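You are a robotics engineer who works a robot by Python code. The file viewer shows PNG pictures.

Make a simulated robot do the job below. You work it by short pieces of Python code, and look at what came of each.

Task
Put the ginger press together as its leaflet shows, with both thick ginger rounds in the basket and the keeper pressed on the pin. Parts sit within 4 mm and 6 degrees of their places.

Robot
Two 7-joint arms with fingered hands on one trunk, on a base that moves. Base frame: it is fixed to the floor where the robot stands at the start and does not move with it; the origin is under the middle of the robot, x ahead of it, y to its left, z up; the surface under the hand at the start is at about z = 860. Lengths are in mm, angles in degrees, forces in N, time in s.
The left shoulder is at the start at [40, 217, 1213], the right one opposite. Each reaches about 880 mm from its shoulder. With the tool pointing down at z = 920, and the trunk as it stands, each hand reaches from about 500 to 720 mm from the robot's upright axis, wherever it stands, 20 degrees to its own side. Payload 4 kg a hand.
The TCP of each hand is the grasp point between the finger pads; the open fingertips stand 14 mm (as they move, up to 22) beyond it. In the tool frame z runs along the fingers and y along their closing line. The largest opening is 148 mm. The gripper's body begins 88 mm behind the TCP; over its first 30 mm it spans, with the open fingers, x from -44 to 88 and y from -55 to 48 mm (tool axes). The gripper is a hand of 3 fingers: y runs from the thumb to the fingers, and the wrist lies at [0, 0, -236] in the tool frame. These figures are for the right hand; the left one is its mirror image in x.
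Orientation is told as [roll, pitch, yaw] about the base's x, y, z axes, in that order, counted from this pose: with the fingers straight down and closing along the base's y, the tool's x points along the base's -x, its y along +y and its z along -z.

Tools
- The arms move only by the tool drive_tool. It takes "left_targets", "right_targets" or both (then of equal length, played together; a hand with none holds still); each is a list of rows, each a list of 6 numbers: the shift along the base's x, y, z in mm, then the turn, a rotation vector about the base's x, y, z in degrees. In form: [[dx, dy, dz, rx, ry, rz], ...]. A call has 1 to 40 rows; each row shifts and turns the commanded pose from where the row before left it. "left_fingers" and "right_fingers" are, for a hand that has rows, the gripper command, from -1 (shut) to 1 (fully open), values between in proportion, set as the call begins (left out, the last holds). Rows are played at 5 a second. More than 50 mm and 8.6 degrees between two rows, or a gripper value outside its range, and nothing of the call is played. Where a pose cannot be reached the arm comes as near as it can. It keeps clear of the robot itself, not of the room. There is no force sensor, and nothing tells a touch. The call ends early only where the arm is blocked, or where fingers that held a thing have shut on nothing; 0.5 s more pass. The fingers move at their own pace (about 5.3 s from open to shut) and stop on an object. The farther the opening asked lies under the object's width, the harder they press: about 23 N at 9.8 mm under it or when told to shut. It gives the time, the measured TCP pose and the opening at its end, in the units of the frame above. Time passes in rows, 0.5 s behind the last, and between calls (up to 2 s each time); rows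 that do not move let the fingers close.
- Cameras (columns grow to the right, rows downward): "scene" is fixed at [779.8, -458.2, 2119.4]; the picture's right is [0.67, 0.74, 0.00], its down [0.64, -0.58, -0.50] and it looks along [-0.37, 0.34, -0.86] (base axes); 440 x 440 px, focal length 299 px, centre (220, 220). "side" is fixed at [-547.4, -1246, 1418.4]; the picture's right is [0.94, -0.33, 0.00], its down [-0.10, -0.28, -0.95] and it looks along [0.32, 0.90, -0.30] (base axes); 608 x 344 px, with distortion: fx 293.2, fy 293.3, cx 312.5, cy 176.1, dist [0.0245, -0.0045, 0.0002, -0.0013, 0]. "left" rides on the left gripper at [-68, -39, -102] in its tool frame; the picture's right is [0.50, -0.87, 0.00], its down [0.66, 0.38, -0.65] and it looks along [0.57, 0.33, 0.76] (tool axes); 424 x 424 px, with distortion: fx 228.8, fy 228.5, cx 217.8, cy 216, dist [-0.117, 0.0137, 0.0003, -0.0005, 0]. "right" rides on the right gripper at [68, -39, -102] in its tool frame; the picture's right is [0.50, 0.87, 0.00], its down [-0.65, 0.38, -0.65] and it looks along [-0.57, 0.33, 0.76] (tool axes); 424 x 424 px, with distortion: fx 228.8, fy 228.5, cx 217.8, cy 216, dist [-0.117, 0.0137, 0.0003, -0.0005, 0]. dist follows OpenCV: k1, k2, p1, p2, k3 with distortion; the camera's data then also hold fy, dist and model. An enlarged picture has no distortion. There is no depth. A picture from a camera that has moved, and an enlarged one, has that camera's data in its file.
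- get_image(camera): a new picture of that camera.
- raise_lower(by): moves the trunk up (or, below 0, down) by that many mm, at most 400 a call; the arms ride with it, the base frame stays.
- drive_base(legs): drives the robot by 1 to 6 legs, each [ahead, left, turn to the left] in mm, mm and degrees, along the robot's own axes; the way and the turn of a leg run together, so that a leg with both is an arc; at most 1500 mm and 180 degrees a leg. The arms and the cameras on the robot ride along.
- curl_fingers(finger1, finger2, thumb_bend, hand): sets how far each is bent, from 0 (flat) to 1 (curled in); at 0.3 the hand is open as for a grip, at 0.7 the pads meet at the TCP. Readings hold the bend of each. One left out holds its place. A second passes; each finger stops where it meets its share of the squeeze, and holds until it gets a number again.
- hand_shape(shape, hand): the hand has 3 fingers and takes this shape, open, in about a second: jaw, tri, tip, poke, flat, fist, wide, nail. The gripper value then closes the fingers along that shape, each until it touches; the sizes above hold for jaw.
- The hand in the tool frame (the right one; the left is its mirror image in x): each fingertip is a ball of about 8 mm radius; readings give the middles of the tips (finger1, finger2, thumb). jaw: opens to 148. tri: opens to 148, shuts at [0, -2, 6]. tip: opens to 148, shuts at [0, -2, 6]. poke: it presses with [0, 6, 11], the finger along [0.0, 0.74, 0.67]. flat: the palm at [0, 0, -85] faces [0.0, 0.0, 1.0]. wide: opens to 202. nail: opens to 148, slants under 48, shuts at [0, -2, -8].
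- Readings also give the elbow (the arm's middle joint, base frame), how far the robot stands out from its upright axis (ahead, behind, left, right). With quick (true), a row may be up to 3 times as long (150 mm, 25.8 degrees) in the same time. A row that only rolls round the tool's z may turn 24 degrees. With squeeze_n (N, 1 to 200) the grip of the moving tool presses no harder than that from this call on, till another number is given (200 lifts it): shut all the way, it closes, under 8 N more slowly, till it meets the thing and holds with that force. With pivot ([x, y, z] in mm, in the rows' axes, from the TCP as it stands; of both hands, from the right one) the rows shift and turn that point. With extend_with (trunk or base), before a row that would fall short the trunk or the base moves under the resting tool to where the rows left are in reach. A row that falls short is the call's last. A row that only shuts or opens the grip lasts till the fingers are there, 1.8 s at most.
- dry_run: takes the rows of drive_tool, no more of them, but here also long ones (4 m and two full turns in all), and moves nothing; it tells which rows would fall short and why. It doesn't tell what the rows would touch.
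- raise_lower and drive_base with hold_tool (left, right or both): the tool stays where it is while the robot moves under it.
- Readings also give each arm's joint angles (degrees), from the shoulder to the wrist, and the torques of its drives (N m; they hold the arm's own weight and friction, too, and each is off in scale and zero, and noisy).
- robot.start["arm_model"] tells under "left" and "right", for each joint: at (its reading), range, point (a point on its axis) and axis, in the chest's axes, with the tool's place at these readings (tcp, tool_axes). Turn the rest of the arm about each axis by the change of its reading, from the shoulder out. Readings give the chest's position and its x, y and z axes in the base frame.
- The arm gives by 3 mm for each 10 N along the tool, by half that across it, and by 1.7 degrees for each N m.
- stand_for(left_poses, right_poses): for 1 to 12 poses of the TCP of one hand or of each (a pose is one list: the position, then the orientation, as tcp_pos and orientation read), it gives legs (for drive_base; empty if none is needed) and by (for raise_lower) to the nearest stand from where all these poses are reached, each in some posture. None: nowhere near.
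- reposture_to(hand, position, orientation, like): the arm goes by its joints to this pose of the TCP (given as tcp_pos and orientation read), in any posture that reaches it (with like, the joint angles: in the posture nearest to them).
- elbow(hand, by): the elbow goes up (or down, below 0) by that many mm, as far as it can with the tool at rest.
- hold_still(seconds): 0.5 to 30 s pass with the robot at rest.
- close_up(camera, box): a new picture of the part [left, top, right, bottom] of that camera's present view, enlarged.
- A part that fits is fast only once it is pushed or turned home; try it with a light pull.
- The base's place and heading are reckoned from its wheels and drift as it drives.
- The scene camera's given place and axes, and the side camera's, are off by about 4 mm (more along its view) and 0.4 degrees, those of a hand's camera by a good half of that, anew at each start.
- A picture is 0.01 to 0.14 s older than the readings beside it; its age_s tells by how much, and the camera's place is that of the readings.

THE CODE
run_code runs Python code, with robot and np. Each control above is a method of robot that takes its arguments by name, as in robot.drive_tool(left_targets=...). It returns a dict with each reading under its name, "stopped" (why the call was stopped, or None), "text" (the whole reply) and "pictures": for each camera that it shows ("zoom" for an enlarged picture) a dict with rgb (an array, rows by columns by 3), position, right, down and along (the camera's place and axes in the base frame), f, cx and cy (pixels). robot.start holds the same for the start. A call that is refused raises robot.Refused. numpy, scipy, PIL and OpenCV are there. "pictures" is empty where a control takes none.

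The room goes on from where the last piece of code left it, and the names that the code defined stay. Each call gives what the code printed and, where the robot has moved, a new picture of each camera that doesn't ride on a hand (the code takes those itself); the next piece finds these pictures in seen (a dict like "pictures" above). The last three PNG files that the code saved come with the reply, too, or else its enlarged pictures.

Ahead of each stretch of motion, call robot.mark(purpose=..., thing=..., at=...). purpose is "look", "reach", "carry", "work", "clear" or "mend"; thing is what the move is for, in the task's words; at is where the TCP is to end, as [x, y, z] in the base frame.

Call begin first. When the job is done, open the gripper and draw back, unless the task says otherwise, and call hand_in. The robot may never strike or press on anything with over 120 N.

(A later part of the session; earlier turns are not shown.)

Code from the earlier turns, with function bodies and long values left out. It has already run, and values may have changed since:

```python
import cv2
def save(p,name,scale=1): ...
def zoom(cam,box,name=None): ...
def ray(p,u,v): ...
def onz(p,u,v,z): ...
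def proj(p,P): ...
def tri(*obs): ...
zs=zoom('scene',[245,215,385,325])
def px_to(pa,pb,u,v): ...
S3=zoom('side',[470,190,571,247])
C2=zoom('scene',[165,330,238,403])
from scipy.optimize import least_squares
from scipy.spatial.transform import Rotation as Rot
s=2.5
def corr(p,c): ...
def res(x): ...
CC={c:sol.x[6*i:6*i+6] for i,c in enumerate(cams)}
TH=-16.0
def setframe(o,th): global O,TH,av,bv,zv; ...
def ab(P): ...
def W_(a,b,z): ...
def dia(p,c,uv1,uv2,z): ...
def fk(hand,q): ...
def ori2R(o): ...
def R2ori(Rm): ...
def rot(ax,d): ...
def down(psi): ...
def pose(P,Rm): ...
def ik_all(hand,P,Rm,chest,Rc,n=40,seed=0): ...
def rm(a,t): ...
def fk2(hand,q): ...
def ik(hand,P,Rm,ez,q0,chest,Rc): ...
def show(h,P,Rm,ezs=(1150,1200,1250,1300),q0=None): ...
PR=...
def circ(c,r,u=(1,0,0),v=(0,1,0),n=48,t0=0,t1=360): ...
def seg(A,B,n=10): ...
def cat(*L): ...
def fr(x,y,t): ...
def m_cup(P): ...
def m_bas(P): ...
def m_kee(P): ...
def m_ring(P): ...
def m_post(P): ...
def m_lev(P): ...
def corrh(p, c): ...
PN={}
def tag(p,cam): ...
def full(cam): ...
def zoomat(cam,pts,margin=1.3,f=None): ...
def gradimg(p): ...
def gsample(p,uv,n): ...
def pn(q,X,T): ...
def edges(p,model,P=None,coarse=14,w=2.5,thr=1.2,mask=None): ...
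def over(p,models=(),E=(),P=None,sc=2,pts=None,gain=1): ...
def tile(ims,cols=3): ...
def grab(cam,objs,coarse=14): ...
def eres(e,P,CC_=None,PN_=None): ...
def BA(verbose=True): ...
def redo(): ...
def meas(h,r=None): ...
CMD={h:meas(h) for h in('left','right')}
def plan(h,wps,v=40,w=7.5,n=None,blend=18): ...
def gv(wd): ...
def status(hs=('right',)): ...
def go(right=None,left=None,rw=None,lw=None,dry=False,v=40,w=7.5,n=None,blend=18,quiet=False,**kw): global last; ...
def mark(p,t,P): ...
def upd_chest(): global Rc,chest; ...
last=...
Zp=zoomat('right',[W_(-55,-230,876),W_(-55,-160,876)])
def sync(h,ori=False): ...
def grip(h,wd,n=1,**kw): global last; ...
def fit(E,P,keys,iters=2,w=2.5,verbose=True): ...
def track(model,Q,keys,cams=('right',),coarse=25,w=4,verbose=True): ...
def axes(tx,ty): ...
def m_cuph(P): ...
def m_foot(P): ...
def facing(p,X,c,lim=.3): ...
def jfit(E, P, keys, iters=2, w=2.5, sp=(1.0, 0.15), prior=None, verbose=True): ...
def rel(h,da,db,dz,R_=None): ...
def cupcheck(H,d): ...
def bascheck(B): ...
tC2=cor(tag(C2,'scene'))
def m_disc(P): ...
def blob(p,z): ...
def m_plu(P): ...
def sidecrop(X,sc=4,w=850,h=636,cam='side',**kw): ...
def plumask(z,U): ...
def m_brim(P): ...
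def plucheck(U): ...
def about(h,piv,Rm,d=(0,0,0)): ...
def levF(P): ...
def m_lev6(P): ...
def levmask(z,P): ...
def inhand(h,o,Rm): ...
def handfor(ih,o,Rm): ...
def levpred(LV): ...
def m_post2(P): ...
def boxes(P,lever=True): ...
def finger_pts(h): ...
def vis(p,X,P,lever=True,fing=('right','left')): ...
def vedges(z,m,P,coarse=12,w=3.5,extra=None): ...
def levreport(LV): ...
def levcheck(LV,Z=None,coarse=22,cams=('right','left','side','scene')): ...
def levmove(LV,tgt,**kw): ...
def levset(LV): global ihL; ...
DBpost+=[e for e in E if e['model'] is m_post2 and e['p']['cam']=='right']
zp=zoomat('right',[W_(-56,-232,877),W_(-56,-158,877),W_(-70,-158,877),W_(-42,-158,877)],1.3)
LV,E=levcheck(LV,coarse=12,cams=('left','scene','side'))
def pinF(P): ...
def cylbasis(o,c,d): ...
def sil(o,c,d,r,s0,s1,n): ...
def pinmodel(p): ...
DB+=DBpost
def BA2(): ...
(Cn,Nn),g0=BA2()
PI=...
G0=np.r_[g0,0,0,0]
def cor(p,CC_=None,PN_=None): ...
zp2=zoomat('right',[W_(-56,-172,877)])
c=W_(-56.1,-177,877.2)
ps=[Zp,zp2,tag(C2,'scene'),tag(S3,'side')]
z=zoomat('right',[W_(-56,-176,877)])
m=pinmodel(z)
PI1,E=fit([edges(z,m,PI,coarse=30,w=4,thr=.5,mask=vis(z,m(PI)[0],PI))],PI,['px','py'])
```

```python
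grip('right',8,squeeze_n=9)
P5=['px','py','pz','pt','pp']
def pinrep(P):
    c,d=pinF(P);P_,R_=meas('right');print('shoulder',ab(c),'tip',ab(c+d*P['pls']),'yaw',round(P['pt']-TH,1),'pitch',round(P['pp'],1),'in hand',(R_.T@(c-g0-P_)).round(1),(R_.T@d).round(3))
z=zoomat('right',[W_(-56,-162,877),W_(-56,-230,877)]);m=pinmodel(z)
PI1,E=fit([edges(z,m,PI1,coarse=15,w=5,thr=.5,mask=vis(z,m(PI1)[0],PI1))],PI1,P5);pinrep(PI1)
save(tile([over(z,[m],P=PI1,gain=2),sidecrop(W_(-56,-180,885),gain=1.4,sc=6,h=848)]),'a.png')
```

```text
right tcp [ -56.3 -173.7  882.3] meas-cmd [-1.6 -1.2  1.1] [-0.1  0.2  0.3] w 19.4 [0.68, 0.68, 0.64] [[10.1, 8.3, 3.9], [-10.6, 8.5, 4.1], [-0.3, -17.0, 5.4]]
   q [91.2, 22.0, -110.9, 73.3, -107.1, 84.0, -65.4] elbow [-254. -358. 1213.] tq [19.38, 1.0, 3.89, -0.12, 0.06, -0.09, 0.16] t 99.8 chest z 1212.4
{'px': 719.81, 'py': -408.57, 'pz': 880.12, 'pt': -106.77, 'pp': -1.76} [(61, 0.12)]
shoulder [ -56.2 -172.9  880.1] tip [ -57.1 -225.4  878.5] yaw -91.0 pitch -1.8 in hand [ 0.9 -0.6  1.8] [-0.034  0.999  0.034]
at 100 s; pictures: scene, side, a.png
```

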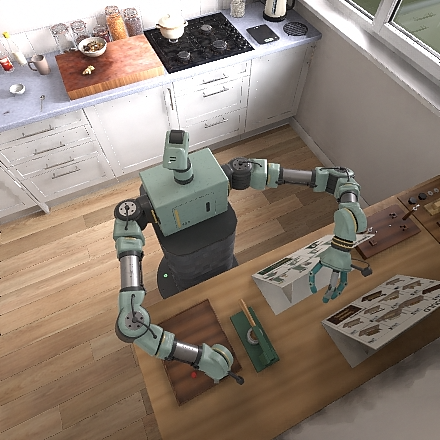

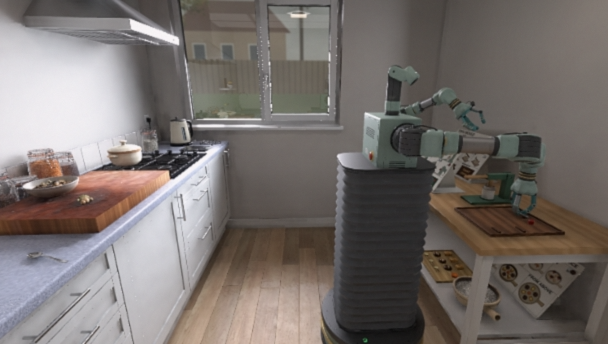

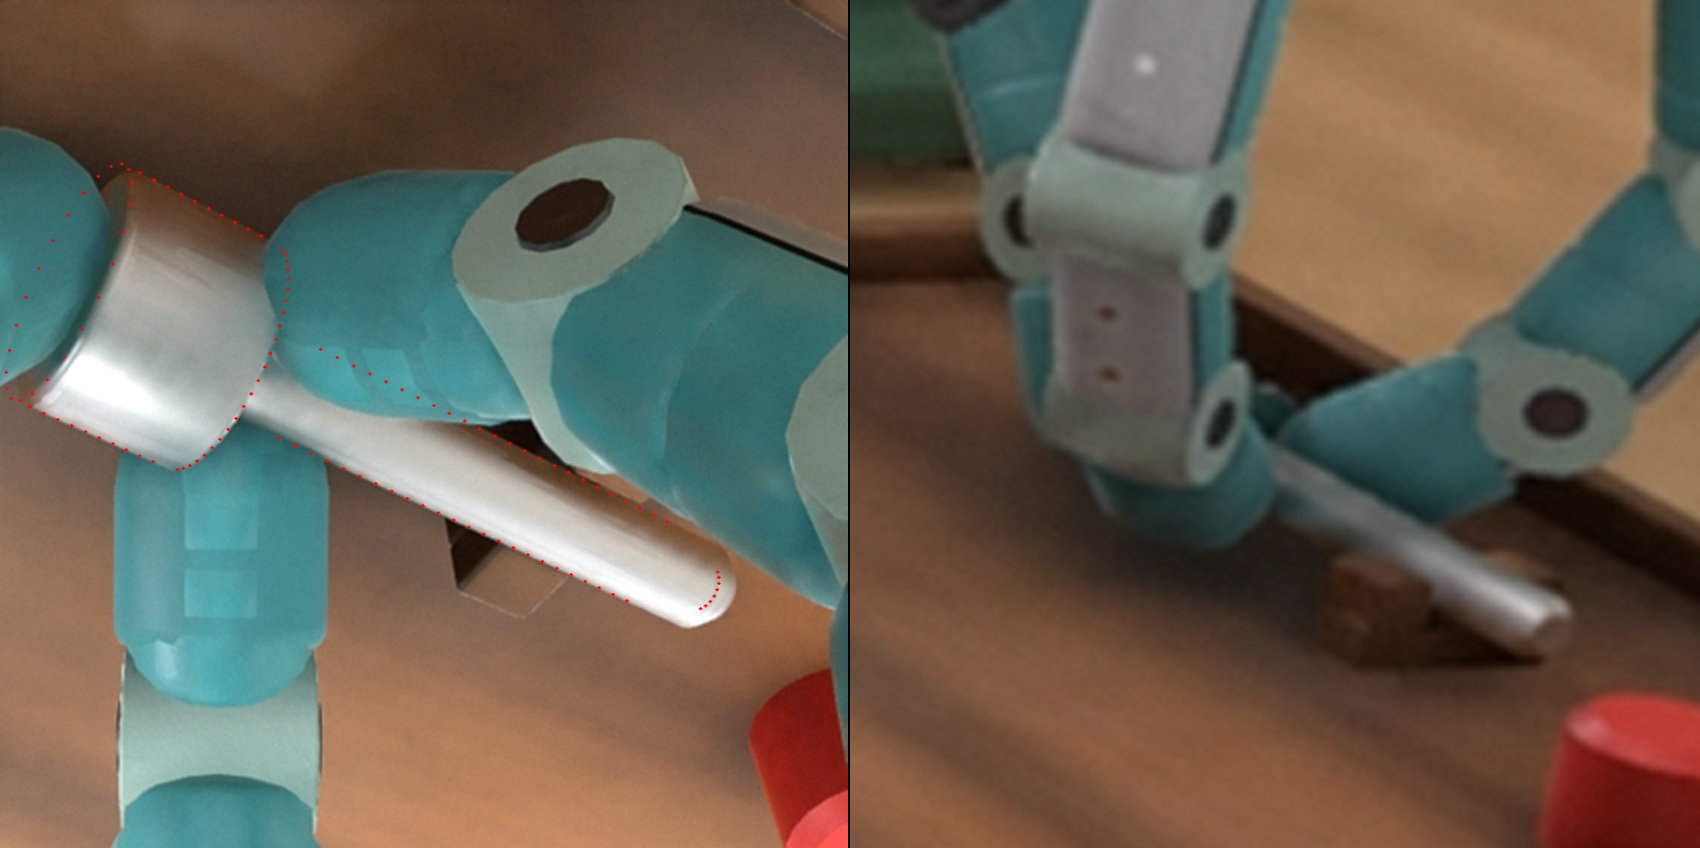

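```python
def pinset(P):
    global ihP
    c,d=pinF(P);P_,R_=meas('right');ihP=(R_.T@(c-PN.get(full('right')['pid'],G0)[:3]-P_),R_.T@d)
def pinpred(P):
    P_,R_=meas('right');c=P_+g0+R_@ihP[0];d=R_@ihP[1]
    return dict(P,px=c[0],py=c[1],pz=c[2],pt=np.degrees(np.arctan2(d[1],d[0])),pp=np.degrees(np.arcsin(d[2])))
def align(u,v):
    ax=np.cross(u,v);n=np.linalg.norm(ax);return np.eye(3) if n<1e-9 else rot(ax,np.degrees(np.arctan2(n,u@v)))
pinset(PI1)
Rp=rot(bv,-8)@down(0);Rp=align(Rp@ihP[1],bv)@Rp
HA,HZ=-1.7,991.5
Pp=W_(HA,-28-52.5,HZ)-g0-Rp@ihP[0]
mark('carry','pin',Pp)
wps=[rel('right',0,0,22),rel('right',0,0,60,down(150)),(W_(-25,-135,990),rot(bv,-5)@down(50)),(Pp-22*bv,rot(zv,4)@Rp),(Pp,Rp)]
go(wps,dry=True,w=8.2,v=30)
go(wps,w=8.2,v=30,blend=8)
def pincheck(P,cams=('right','side','left','scene'),coarse=20,Z=None,keys=P5,prior=None):
    c,d=pinF(P);box=np.vstack([c-d*16,c+d*55,m_post(PR)[0][:56],W_(0,-18,975)])
    Z=Z or [zoomat(k,box,1.15) for k in cams];E=[]
    for z in Z:
        E.append(vedges(z,m_post2,P,14));m=pinmodel(z)
        if z['cam']!='scene' and vis(z,m(P)[0],P).sum()>15:E.append(vedges(z,m,P,coarse,w=6))
    P,E=jfit(E,P,keys,iters=1,w=4,sp=(1.5,.15),verbose=False,prior=prior)
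    E=[vedges(e['p'],e['model'],P,0,3) for e in E];P,E=jfit(E,P,keys,iters=2,sp=(1.5,.15),prior=prior)
    pinrep(P);ims=[]
    for z in Z:
        sc=2 if z['cam']=='right' else 6 if z['cam']=='side' else 3
        im=over(z,sc=sc,gain=1.4,pts=np.vstack([m(P)[0][vis(z,m(P)[0],P)] for m in(m_post2,pinmodel(z))]))
        u=proj(cor(z),c+d*30)[0]*sc;hh=848 if len(ims)<2 else 500;x=int(np.clip(u[0]-424,0,im.shape[1]-848));y=int(np.clip(u[1]-hh/2,0,im.shape[0]-hh));ims.append(im[y:y+hh,x:x+848])
    save(tile(ims[:2]),'a.png')
    if ims[2:]:save(tile(ims[2:]),'b.png')
    return P,Z
PI2,Z=pincheck(pinpred(PI1))
```

```text
25 rows every row is in reach
right fingertips at the last pose, as now bent (base frame): [[790.0, -324.0, 990.0], [810.0, -329.0, 993.0], [794.0, -350.0, 990.0]]
right tcp [ -1.9 -79.9 996.2] meas-cmd [-1.6  0.2  2.4] [ 0.1  0.3 -0.1] w 18.2 [0.68, 0.68, 0.64] [[10.9, 5.3, 5.0], [-11.0, 6.0, 5.2], [0.5, -17.8, 6.9]]
   q [93.5, 11.1, -93.1, 61.8, -121.4, 99.6, 108.2] elbow [-240. -284. 1230.] tq [20.73, -0.05, 4.22, -0.17, -0.11, 0.05, 0.18] t 105.5 chest z 1212.4
{'px': 799.03, 'py': -333.05, 'pz': 990.72, 'pt': 76.55, 'pp': 1.59} [('right', 51, 0.47), ('right', 66, 0.36), ('side', 67, 0.5), ('side', 21, 0.11), ('left', 100, 0.48), ('left', 43, 0.14), ('scene', 131, 0.5)] [('left', [-0.61, 0.24, -0.78, 0.09, -0.01, -0.08]), ('right', [-0.31, 1.42, 0.53, 0.11, 0.05, 0.01])]
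shoulder [ -0.5 -78.7 990.7] tip [ -2.6 -26.3 992.2] yaw 92.3 pitch 1.6 in hand [-1.6  0.8  5.4] [0.004 1.    0.001]
at 105 s; pictures: scene, side, a.png, b.png
```

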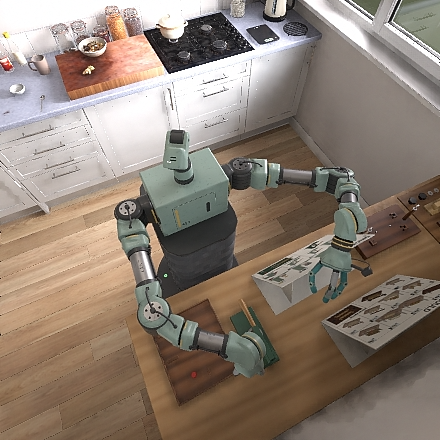

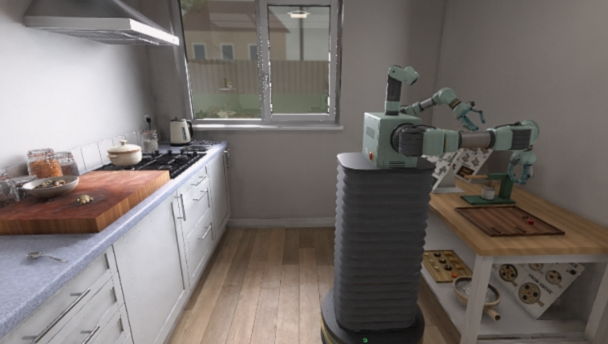

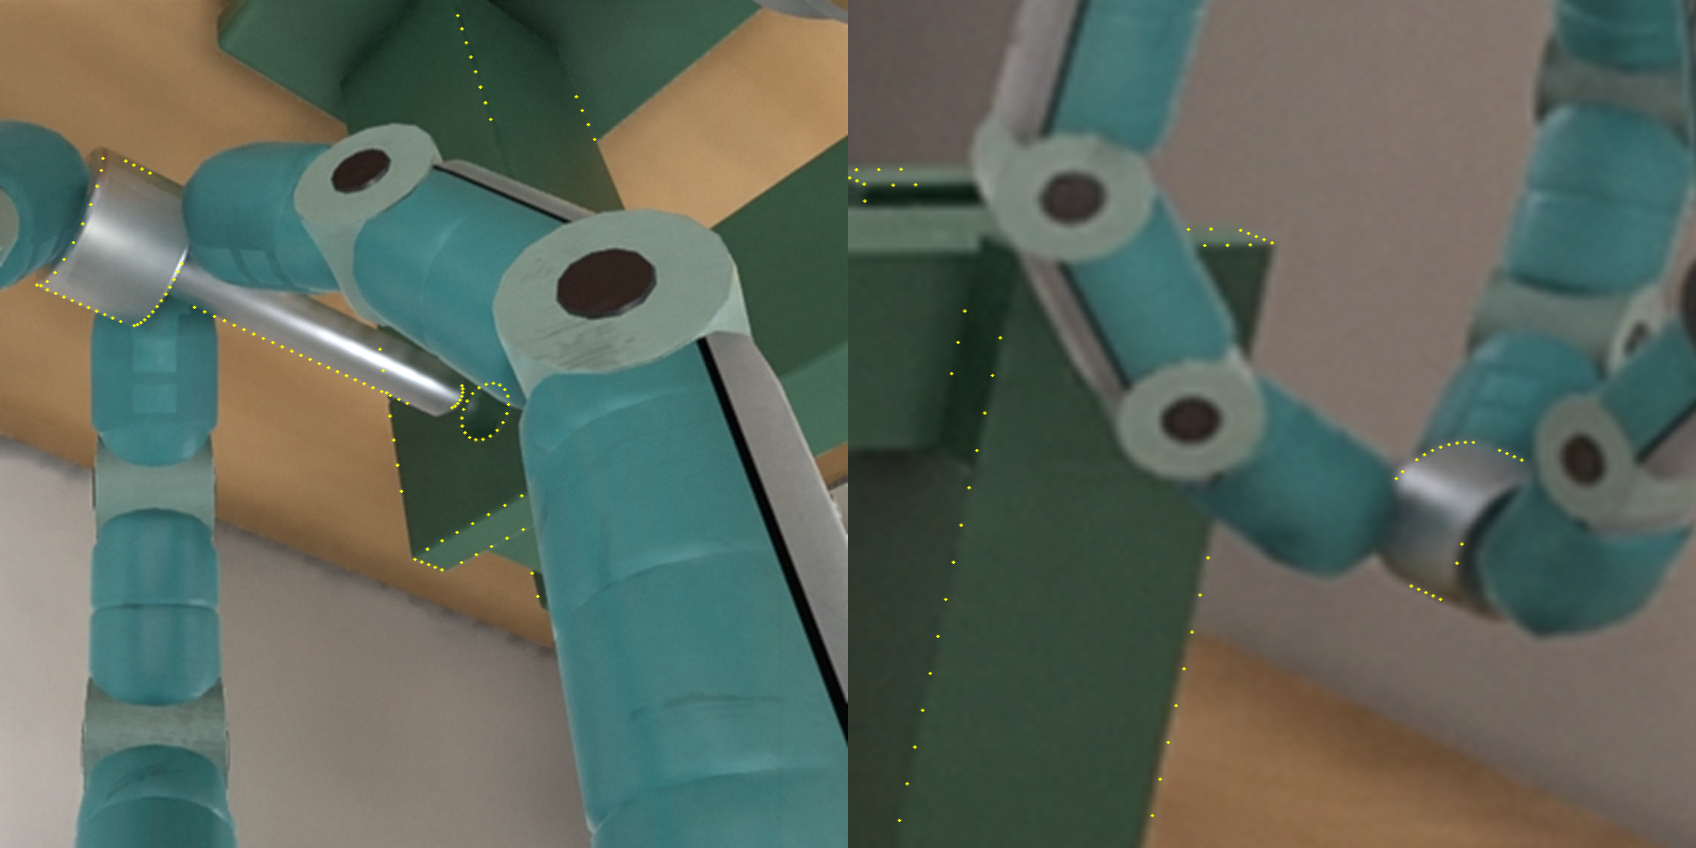

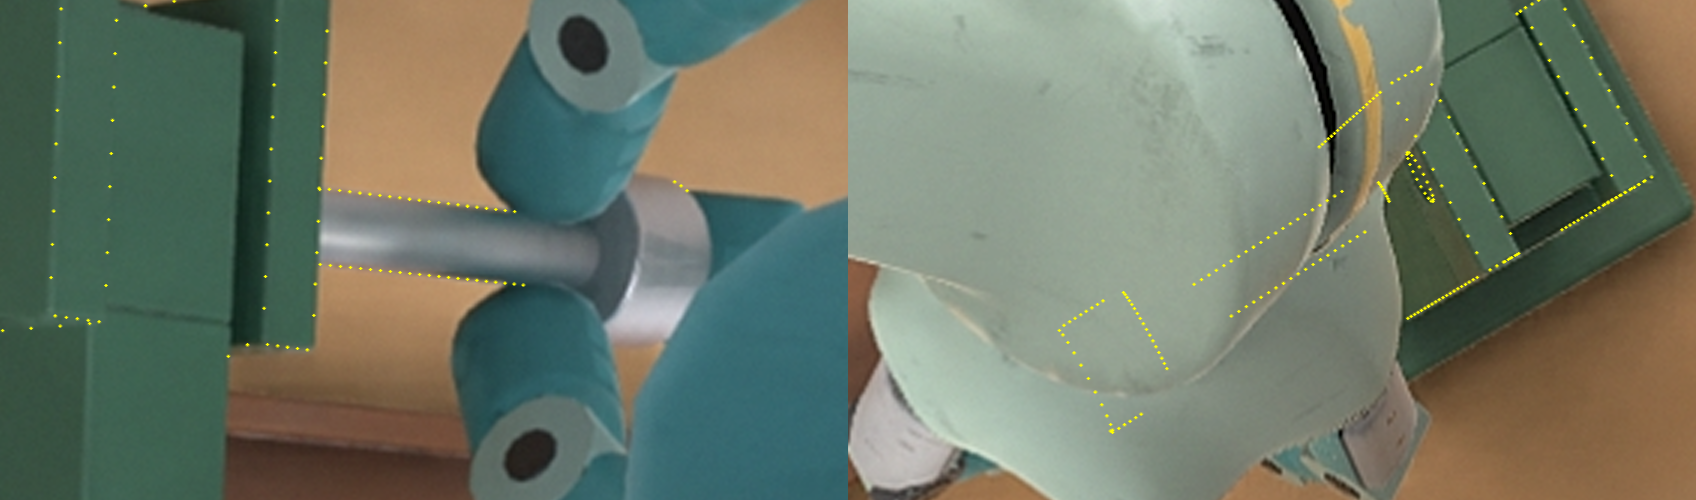

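```python
def pinmove(P,tipb,k=1.0,da=0,dz=0):
    c,d=pinF(P);tip=c+d*P['pls'];Rm=Rot.from_rotvec(Rot.from_matrix(align(d,bv)).as_rotvec()*k).as_matrix()
    return about('right',tip,Rm,W_(HA+da,tipb,HZ+dz)-tip)
pinset(PI2)
mark('work','pin',W_(HA,-45,996))
go([pinmove(PI2,-20.5)],v=3,w=1.2)
PI2,Z=pincheck(pinpred(PI2),cams=('right','left','side'),coarse=10)
```

```text
right tcp [ -3.7 -73.6 997.8] meas-cmd [-2.2  0.6  3.2] [-0.1  0.1  0.4] w 18.2 [0.68, 0.68, 0.64] [[10.9, 5.3, 5.0], [-11.0, 6.0, 5.2], [0.5, -17.8, 6.9]]
   q [94.1, 9.2, -94.2, 60.8, -122.2, 100.9, 110.1] elbow [-238. -275. 1236.] tq [20.27, 0.24, 3.33, 0.18, -0.12, 0.04, 0.08] t 106.8 chest z 1212.4
{'px': 798.79, 'py': -327.17, 'pz': 992.09, 'pt': 74.59, 'pp': 0.1} [('right', 54, 0.36), ('right', 66, 0.31), ('left', 104, 0.44), ('left', 37, 0.14), ('side', 65, 0.37), ('side', 21, 0.23)] [('left', [-0.79, 0.03, -0.46, 0.07, -0.0, -0.07]), ('right', [-0.68, -0.36, 0.89, 0.11, 0.06, 0.0])]
shoulder [ -2.3 -73.1 992.1] tip [ -2.6 -20.6 992.2] yaw 90.4 pitch 0.1 in hand [-1.5  0.4  5.6] [ 0.001  1.    -0.002]
at 107 s; pictures: scene, side, a.png, b.png
```

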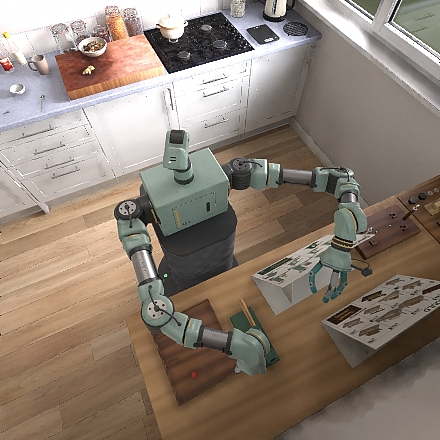

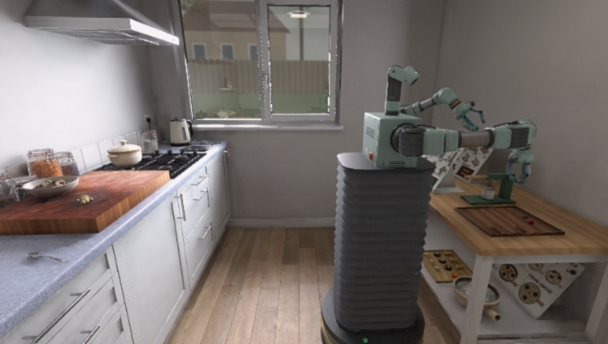

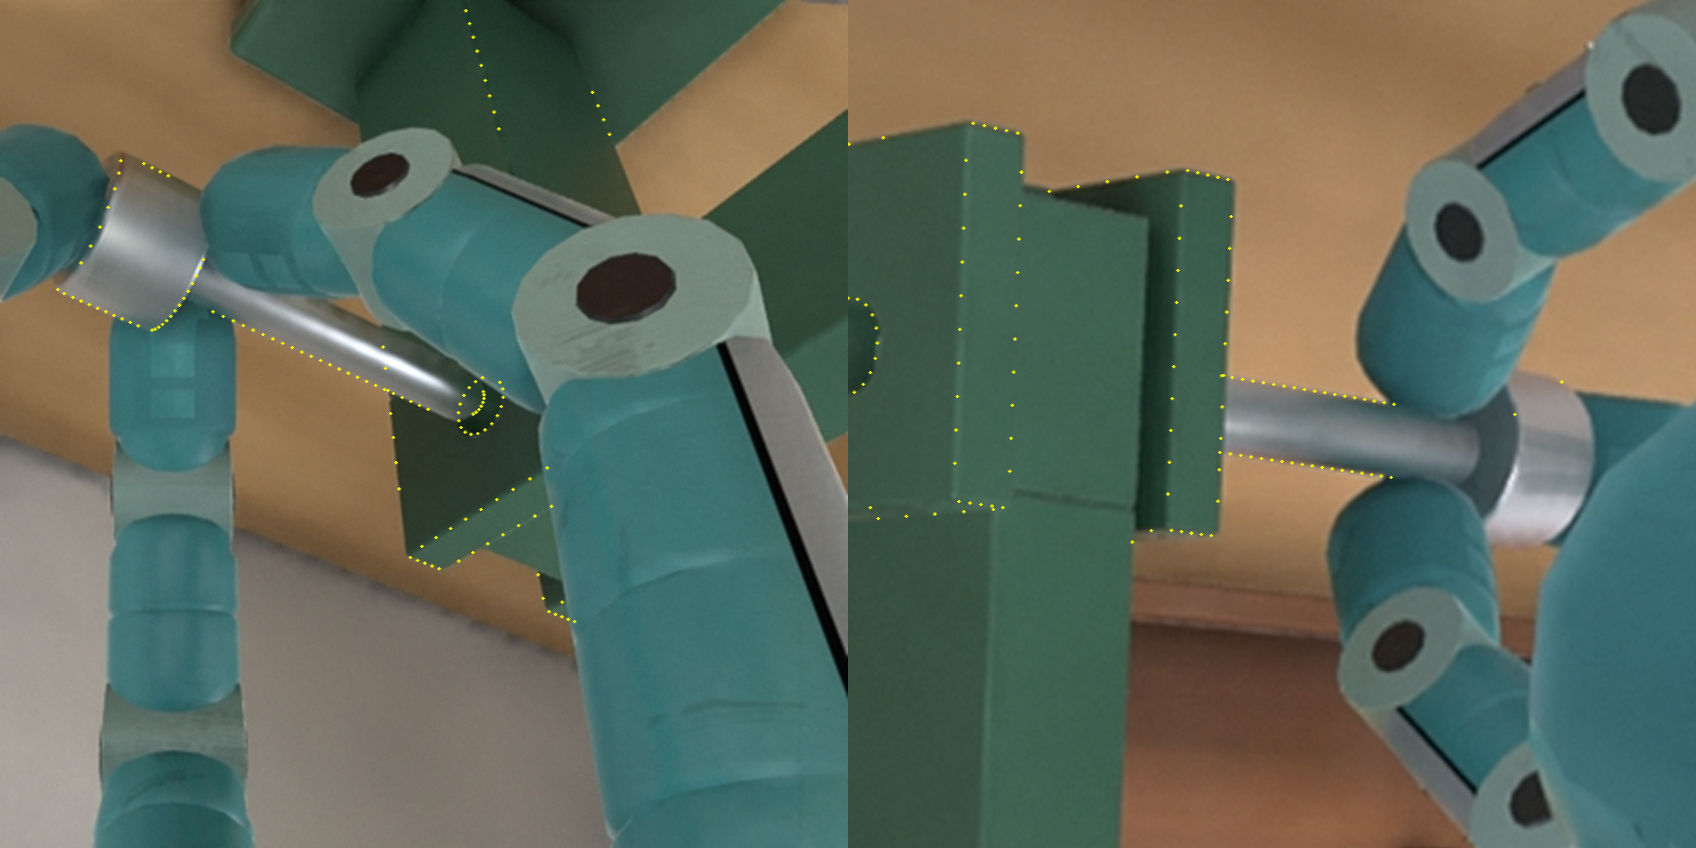

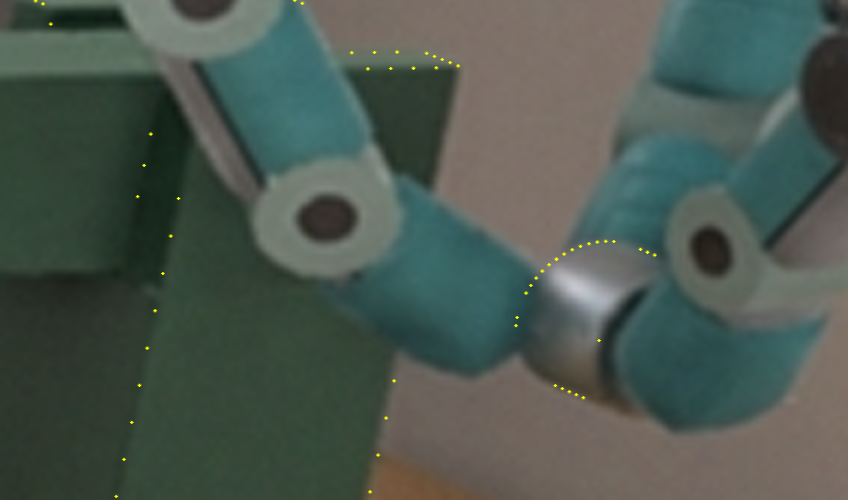

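```python
pinset(PI2)
go([rel('right',.7,2.5,-.6),rel('right',.7,14,-.6)],v=4,blend=0)
PI2,Z=pincheck(pinpred(PI2),cams=('right','left','side'),coarse=10)
c,d=pinF(PI2);tip=ab(c+d*PI2['pls'])
if tip[1]>-8.5 and d@bv>np.cos(np.radians(3)):
    pinset(PI2);sh=ab(c)
    go([rel('right',.6*(HA-sh[0]),6.5-tip[1],.6*(HZ-sh[2]))],v=5)
    PI2,Z=pincheck(pinpred(PI2),cams=('right','left','side'),coarse=10)
```

```text
right tcp [ -3.8 -59.6 997. ] meas-cmd [-3.   0.6  3. ] [-0.1  0.1  0.4] w 18.2 [0.68, 0.68, 0.64] [[10.9, 5.3, 5.0], [-11.0, 6.0, 5.2], [0.5, -17.8, 6.9]]
   q [94.1, 7.0, -94.2, 58.5, -122.1, 101.0, 110.0] elbow [-237. -259. 1238.] tq [20.25, 0.29, 3.71, -0.3, -0.11, -0.04, 0.12] t 108.4 chest z 1211.7
{'px': 803.81, 'py': -314.49, 'pz': 991.72, 'pt': 74.32, 'pp': -0.45} [('right', 70, 0.51), ('right', 59, 0.31), ('left', 107, 0.39), ('left', 29, 0.13), ('side', 67, 0.5), ('side', 18, 0.25)] [('left', [-0.81, 0.28, -0.55, 0.05, 0.0, -0.07]), ('right', [-0.7, -0.62, -0.98, 0.06, 0.05, -0.05])]
shoulder [ -0.9 -59.5 991.7] tip [ -1.   -7.  991.3] yaw 90.1 pitch -0.4 in hand [-3.  -0.1  5.4] [-0.002  1.     0.008]
right tcp [ -3.3 -45.7 995.2] meas-cmd [-2.   1.   1.3] [-0.1  0.1  0.4] w 18.2 [0.68, 0.68, 0.64] [[10.9, 5.3, 5.0], [-11.0, 6.0, 5.2], [0.5, -17.8, 6.9]]
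   q [94.0, 5.0, -94.2, 56.7, -122.1, 101.0, 110.3] elbow [-236. -247. 1235.] tq [20.12, 0.79, 3.81, -0.01, -0.05, -0.05, 0.07] t 109.9 chest z 1211.7
{'px': 807.39, 'py': -300.47, 'pz': 991.49, 'pt': 74.32, 'pp': -0.15} [('right', 78, 0.58), ('right', 50, 0.39), ('left', 111, 0.39), ('left', 28, 0.19), ('side', 70, 0.37), ('side', 20, 0.36)] [('left', [-1.01, 0.42, -0.39, 0.05, -0.05, -0.07]), ('right', [-0.7, 0.63, -1.48, 0.07, 0.09, -0.0])]
shoulder [ -1.3 -45.1 991.5] tip [ -1.4   7.4 991.4] yaw 90.1 pitch -0.1 in hand [-2.3  0.4  3.7] [-0.003  1.     0.001]
at 110 s; pictures: scene, side, a.png, b.png
```

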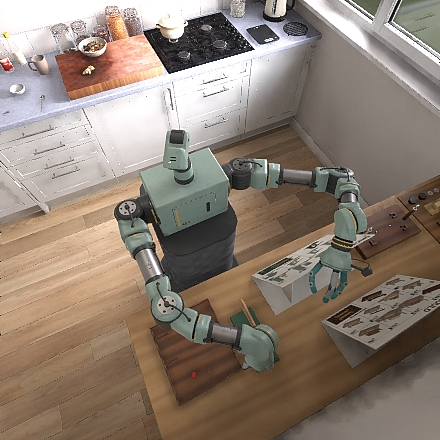

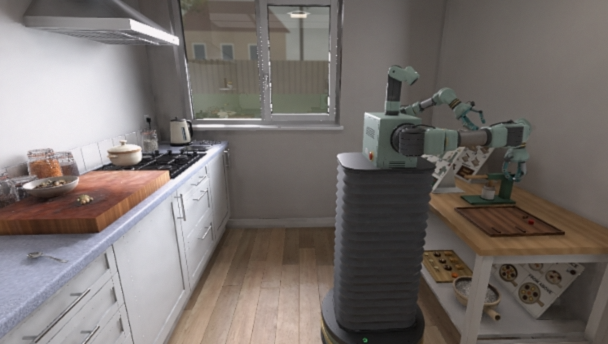

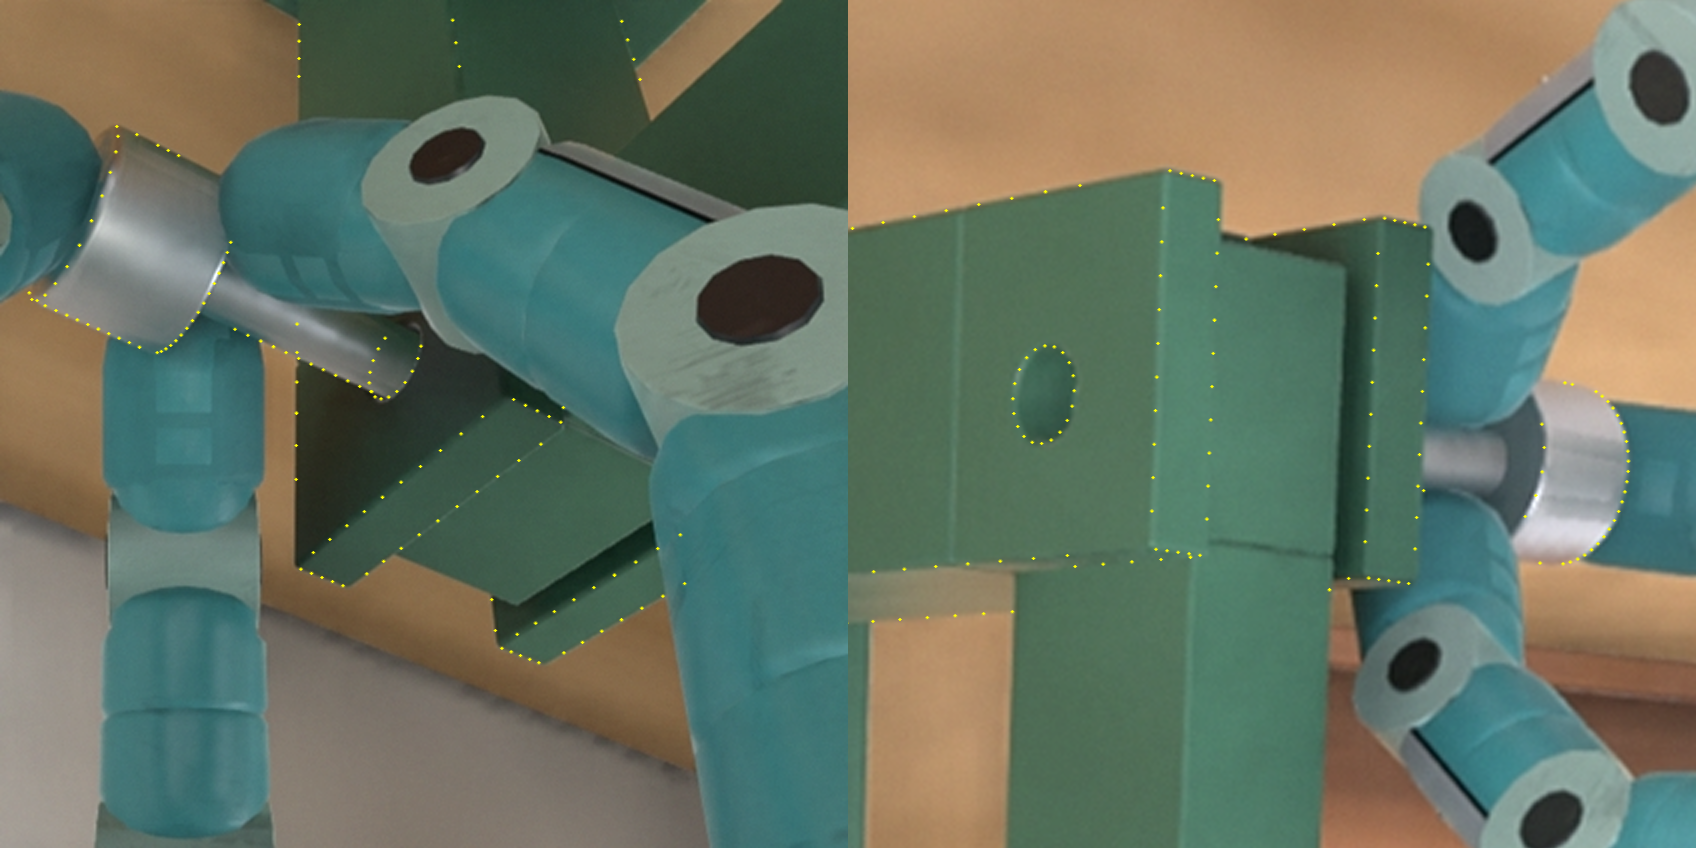

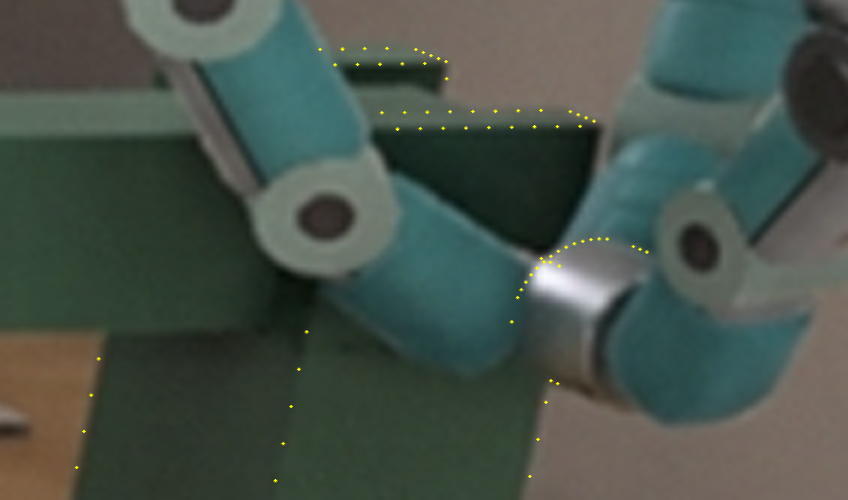

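```python
upd_chest()
KP=np.array([PR['kee_x'],PR['kee_y'],867.4]);print('keeper',ab(KP),ab(onz(tC2,436/s,677/s,884.3)))
print('rest block',[ab(onz(tC2,u/s,v/s,877)).tolist() for u,v in[(627,592),(653,577),(696,672),(668,688)]])
TK=45
def Rpick(al):return rot(zv,al)@rot(bv,-TK)@down(90)
pinch=np.array([0,10.5,5.5])
for al in(-70,-80,-90):
    Rk=Rpick(al);Pk=KP+[0,0,12.3]-Rk@pinch;print(al,ab(Pk));show('left',Pk,Rk,ezs=(1120,1150,1180,1210),q0=[85,0,-110,60,-100,50,60])
Rput=rot(bv,-8)@rot(av,-(90-TK))@down(180);print('put');show('left',W_(-2,55,991),Rput,q0=[85,0,-110,60,-100,50,60])
Rpoke=rot(bv,-6)@rot(av,42)@down(0);print('poke');show('right',W_(-2,-45,995),Rpoke,q0=last['right_joint angles']);show('right',W_(-90,-390,1060),Rpoke,q0=last['right_joint angles'])
Rk=Rpick(-80);Pk=KP+[0,0,12.3]-Rk@pinch
r=robot.dry_run(left_targets=plan('left',[(W_(-75,-40,1190),Rpick(-65)),(Pk+[0,0,170],Rk),(Pk,None)]))
print({k:v for k,v in r.items() if k!='pictures'})
r=robot.dry_run(right_targets=plan('right',[rel('right',0,-8,40),(W_(-90,-390,1060),Rpoke),(W_(-2,-100,995),None),(W_(-2,-45,995),None)]));print(r['text'])
```

```text
keeper [ -71.1 -262.9  867.4] [ -71.  -263.6  884.3]
rest block [[-67.5, -214.0, 877.0], [-67.6, -206.8, 877.0], [-44.0, -206.3, 877.0], [-43.9, -214.0, 877.0]]
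-70 [ -69.9 -266.2  891. ]
    [  76.   -5.  -97.   62. -109.   39.  -12.] margin 18 el [-251.  134. 1118.] wr [-127. -110. 1058.]
    [  81.   -6. -108.   62.  -97.   30.   -8.] margin 17 el [-246.  127. 1148.] wr [-127. -110. 1058.]
    [  87.   -9. -120.   62.  -81.   21.   -8.] margin 14 el [-244.  114. 1178.] wr [-127. -110. 1058.]
    [  93.  -13. -132.   62.  -49.   12.  -24.] margin 10 el [-248.   92. 1208.] wr [-127. -110. 1058.]
-80 [ -70.5 -266.4  891. ]
    [ 75.  -6. -96.  54. -90.  43. -41.] margin 17 el [-253.  123. 1118.] wr [-100. -102. 1058.]
    [  81.   -8. -109.   54.  -70.   34.  -44.] margin 15 el [-248.  117. 1148.] wr [-100. -102. 1058.]
    [  87.  -11. -123.   54.  -42.   27.  -55.] margin 12 el [-247.  102. 1178.] wr [ -99. -102. 1058.]
    [  93.  -16. -141.   54.    1.   24.  -81.] margin 6 el [-253.   76. 1208.] wr [-100. -102. 1058.]
-90 [ -71.1 -266.5  891. ]
    [ 75. -11. -93.  40. -77.  54. -70.] margin 12 el [-259.   98. 1118.] wr [ -71. -100. 1058.]
    [  81.  -12. -113.   40.  -49.   46.  -76.] margin 11 el [-254.   91. 1148.] wr [ -71. -100. 1058.]
    [  88.  -16. -136.   41.  -12.   42.  -90.] margin 7 el [-257.   71. 1178.] wr [ -71. -100. 1058.]
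put
    [ 78.  30. -75.  64. -88.  76.  91.] margin 53 el [-274.  349. 1148.] wr [ -25.  222. 1156.]
    [ 88.  30. -99.  64. -64.  64.  87.] margin 48 el [-269.  352. 1198.] wr [ -25.  222. 1156.]
    [  99.   27. -123.   64.  -36.   55.   76.] margin 24 el [-263.  336. 1248.] wr [ -25.  222. 1156.]
    [ 108.   17. -151.   64.    3.   54.   54.] margin -4 el [-256.  290. 1298.] wr [ -25.  222. 1156.]
poke
    [ 78.  22. -72.  62. -97.  79.  98.] margin 45 el [-258. -348. 1149.] wr [ -20. -203. 1169.]
    [ 88.  23. -95.  62. -72.  66.  96.] margin 46 el [-254. -354. 1199.] wr [ -20. -203. 1169.]
    [  98.   20. -118.   62.  -44.   56.   87.] margin 29 el [-251. -339. 1249.] wr [ -20. -203. 1169.]
    [ 108.   12. -146.   62.   -4.   52.   66.] margin 1 el [-250. -296. 1298.] wr [ -20. -203. 1169.]
    [  69.   53.  -41.   63. -119.  126.   55.] margin 38 el [-373. -517. 1150.] wr [-108. -548. 1234.]
    [ 84.  58. -74.  63. -91. 109.  59.] margin 55 el [-385. -534. 1200.] wr [-108. -548. 1234.]
    [ 102.   58. -108.   63.  -68.   96.   56.] margin 39 el [-387. -533. 1250.] wr [-108. -548. 1234.]
    [ 116.   52. -140.   63.  -43.   88.   48.] margin 7 el [-378. -516. 1300.] wr [-108. -548. 1234.]
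{'stopped': None, 'text': 'left hand would fall short: row 6, 7, 8, 9, 10, 11, 12, 13, 14 (row 6: the arm would meet the other arm; short by 16.0 mm and 1.0 degrees; the last pose is in reach with the trunk moved by 50.0 mm; with extend_with the robot looks for a place from which the rows are in reach)\nleft fingertips at the last pose, as now bent (base frame): [[708.0, -489.0, 876.0], [654.0, -484.0, 876.0], [678.0, -520.0, 909.0]]', 'left hand would fall short': 'row 6, 7, 8, 9, 10, 11, 12, 13, 14 (row 6: the arm would meet the other arm; short by 16.0 mm and 1.0 degrees; the last pose is in reach with the trunk moved by 50.0 mm; with extend_with the robot looks for a place from which the rows are in reach)', 'left fingertips at the last pose, as now bent (base frame)': [[708.0, -489.0, 876.0], [654.0, -484.0, 876.0], [678.0, -520.0, 909.0]]}
every row is in reach
right fingertips at the last pose, as now bent (base frame): [[797.0, -289.0, 996.0], [818.0, -295.0, 999.0], [804.0, -309.0, 981.0]]
at 110 s; pictures: scene, side
```

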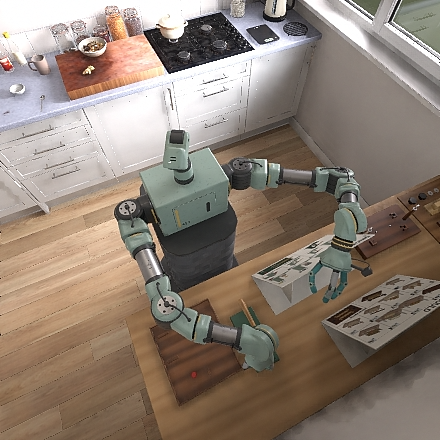

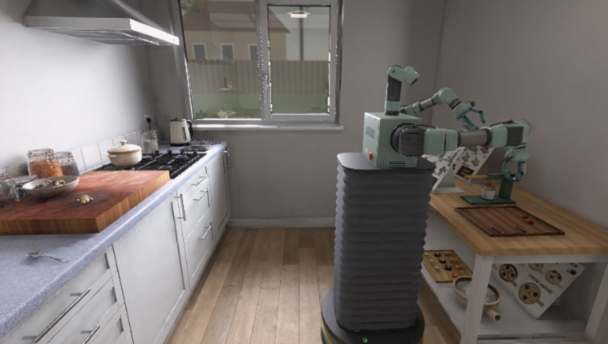

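```python
KP=W_(-71.1,-263.2,867.4);Pk=KP+[0,0,12.3]-Rk@pinch
rw_=[rel('right',0,-10,40),(W_(-100,-420,1070),Rpoke)]
lw_=[(W_(-72,150,1212),None),(W_(-75,-40,1195),Rpick(-65)),(Pk+[0,0,160],Rk)]
n_=max(len(plan('right',rw_,blend=8)),len(plan('left',lw_,blend=8)))
r=robot.dry_run(right_targets=plan('right',rw_,n=n_,blend=8),left_targets=plan('left',lw_,n=n_,blend=8));print(r['text'])
assert 'every row' in r['text']
mark('clear','pin',W_(-100,-420,1070))
grip('right',31)
PI2,Z=pincheck(PI2,cams=('right','left','side'),coarse=14)
mark('reach','keeper',Pk)
go(rw_,lw_,lw=38,blend=8)
save(tile([over(full('left'),[m_kee],sc=2),sidecrop(W_(-10,-20,990),gain=1.3,h=848)]),'a.png')
save(sidecrop(W_(-10,-20,990),cam='scene',gain=1.3),'b.png')
```

```text
every row is in reach
left fingertips at the last pose, as now bent (base frame): [[708.0, -490.0, 1036.0], [654.0, -484.0, 1036.0], [677.0, -521.0, 1070.0]]
right fingertips at the last pose, as now bent (base frame): [[601.0, -623.0, 1071.0], [622.0, -629.0, 1074.0], [608.0, -643.0, 1056.0]]
right tcp [ -2.3 -45.6 995.8] meas-cmd [-1.   1.1  1.9] [-0.1  0.1  0.4] w 30.6 [0.62, 0.62, 0.62] [[19.4, 11.4, 5.9], [-20.0, 11.6, 6.4], [0.8, -24.2, 6.1]]
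   q [94.1, 5.0, -94.2, 56.7, -122.0, 101.1, 110.2] elbow [-236. -247. 1235.] tq [19.74, 0.56, 3.21, 0.38, -0.05, -0.05, 0.15] t 111.0 chest z 1211.7
{'px': 807.28, 'py': -300.45, 'pz': 989.52, 'pt': 74.81, 'pp': 3.76} [('right', 88, 0.54), ('right', 76, 0.37), ('left', 107, 0.5), ('left', 58, 0.24), ('side', 82, 0.37), ('side', 60, 0.25)] [('left', [-0.86, 0.35, -0.39, 0.07, -0.04, -0.08]), ('right', [-1.25, 1.0, -0.24, -0.01, 0.05, -0.03])]
shoulder [ -1.4 -45.1 989.5] tip [ -1.9   7.3 993. ] yaw 90.6 pitch 3.8 in hand [-0.9  0.3  6.1] [-0.004  0.998 -0.066]
right tcp [-103.5 -420.4 1071.9] meas-cmd [-3.5 -0.4  1.9] [-0.1 -0.2 -0. ] w 31.1 [0.62, 0.62, 0.61] [[19.4, 11.4, 5.9], [-20.0, 11.6, 6.4], [0.1, -22.5, 5.8]]
   q [86.1, 61.3, -75.0, 63.3, -91.6, 111.7, 56.3] elbow [-406. -550. 1210.] tq [14.21, 0.81, 3.43, 1.05, 0.59, 0.33, 0.2] t 114.6 chest z 1213.4
left tcp [ -69.8 -265.9 1051.6] meas-cmd [0.7 0.8 0.6] [0.1 0.1 0.1] w 39.1 [0.6, 0.6, 0.59] [[-22.8, 12.9, 5.7], [22.8, 12.7, 6.3], [0.5, -27.0, 5.8]]
   q [83.5, -2.8, -76.4, 65.5, -108.5, 65.7, -33.7] elbow [-240.  141. 1179.] tq [19.03, -1.66, 5.66, 2.64, 0.25, -0.27, -0.08] t 114.6 chest z 1213.4
at 115 s; pictures: scene, side, a.png, b.png
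```

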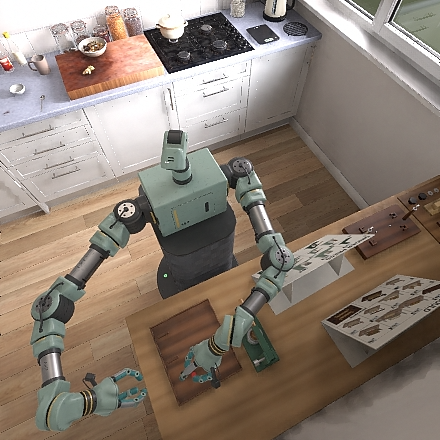

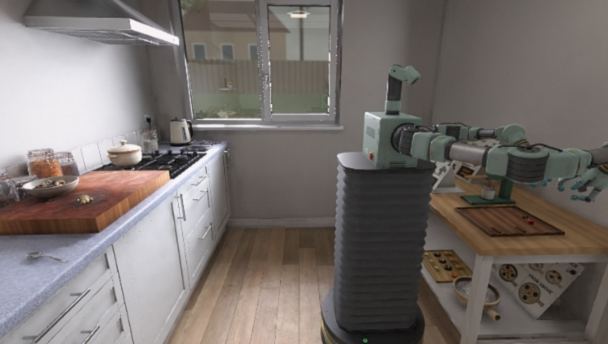

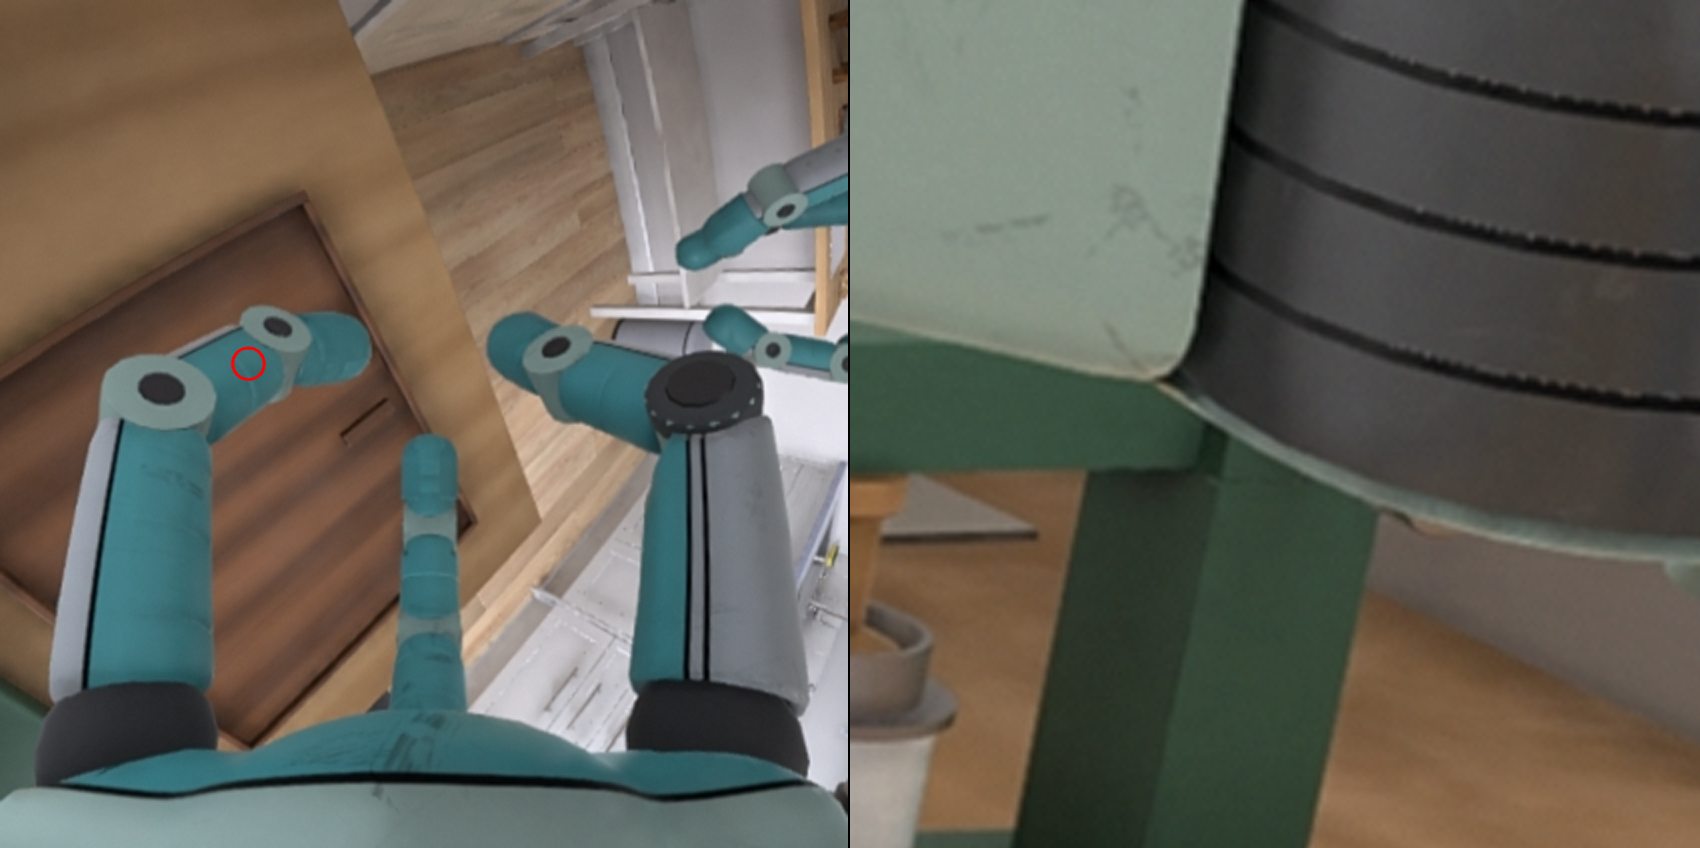

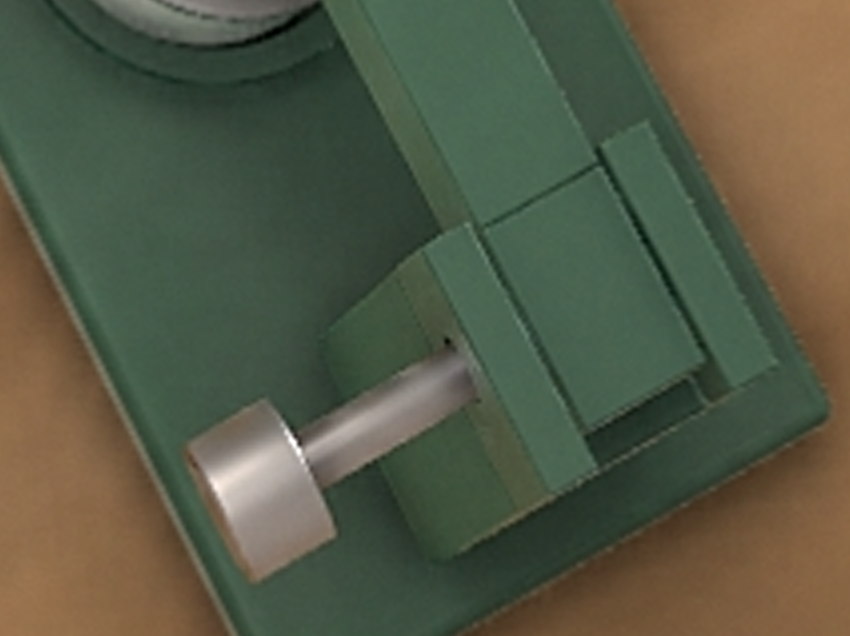

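```python
upd_chest();show('left',*CMD['left'],ezs=(1250,1270,1290,1305),q0=last['left_joint angles'])
mark('reach','keeper',Pk)
last=robot.elbow(hand='left',by=110);print(last['stopped']);status(['left'])
if last['left_elbow'][2]>1270:
    go(left=[(Pk+[0,0,45],None)],v=28)
zs2=zoom('scene',[245,215,385,325])
save(tile([over(full('left'),[m_kee],sc=2),cv2.resize((zs2['rgb']//2+zs['rgb']//2),None,fx=2,fy=2)]),'a.png')
save(zoom('side',[370,110,530,200]),'b.png',2)
```

```text
[  96.   -3. -101.   64.  -75.   46.  -34.] margin 20 el [-239.  138. 1248.] wr [ -99. -102. 1218.]
    [ 100.   -4. -109.   64.  -63.   41.  -37.] margin 19 el [-242.  132. 1268.] wr [-100. -102. 1218.]
    [ 104.   -6. -116.   64.  -49.   36.  -43.] margin 17 el [-248.  124. 1288.] wr [-100. -102. 1218.]
    [ 107.   -8. -123.   64.  -36.   33.  -49.] margin 15 el [-253.  115. 1303.] wr [-100. -102. 1218.]
None
left tcp [ -69.9 -267.9 1050.9] meas-cmd [ 0.6 -1.2 -0.1] [0.1 0.1 0.1] w 39.1 [0.6, 0.6, 0.59] [[-22.8, 12.9, 5.7], [22.8, 12.7, 6.3], [0.5, -27.0, 5.8]]
   q [103.5, -4.6, -113.6, 65.3, -54.8, 37.2, -39.3] elbow [-245.  129. 1285.] tq [19.12, 1.27, 4.4, -1.36, 0.33, -0.39, -0.17] t 116.3 chest z 1211.2
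left tcp [ -71.1 -266.4  936.4] meas-cmd [-0.6  0.3  0.4] [0.1 0.1 0.1] w 39.1 [0.6, 0.6, 0.59] [[-22.8, 12.9, 5.7], [22.8, 12.7, 6.3], [0.5, -27.0, 5.8]]
   q [91.1, -6.2, -116.2, 61.5, -58.1, 29.7, -41.4] elbow [-241.  120. 1207.] tq [19.34, 0.23, 4.74, -0.31, 0.21, -0.44, 0.03] t 118.8 chest z 1211.3
at 119 s; pictures: scene, side, a.png, b.png
```

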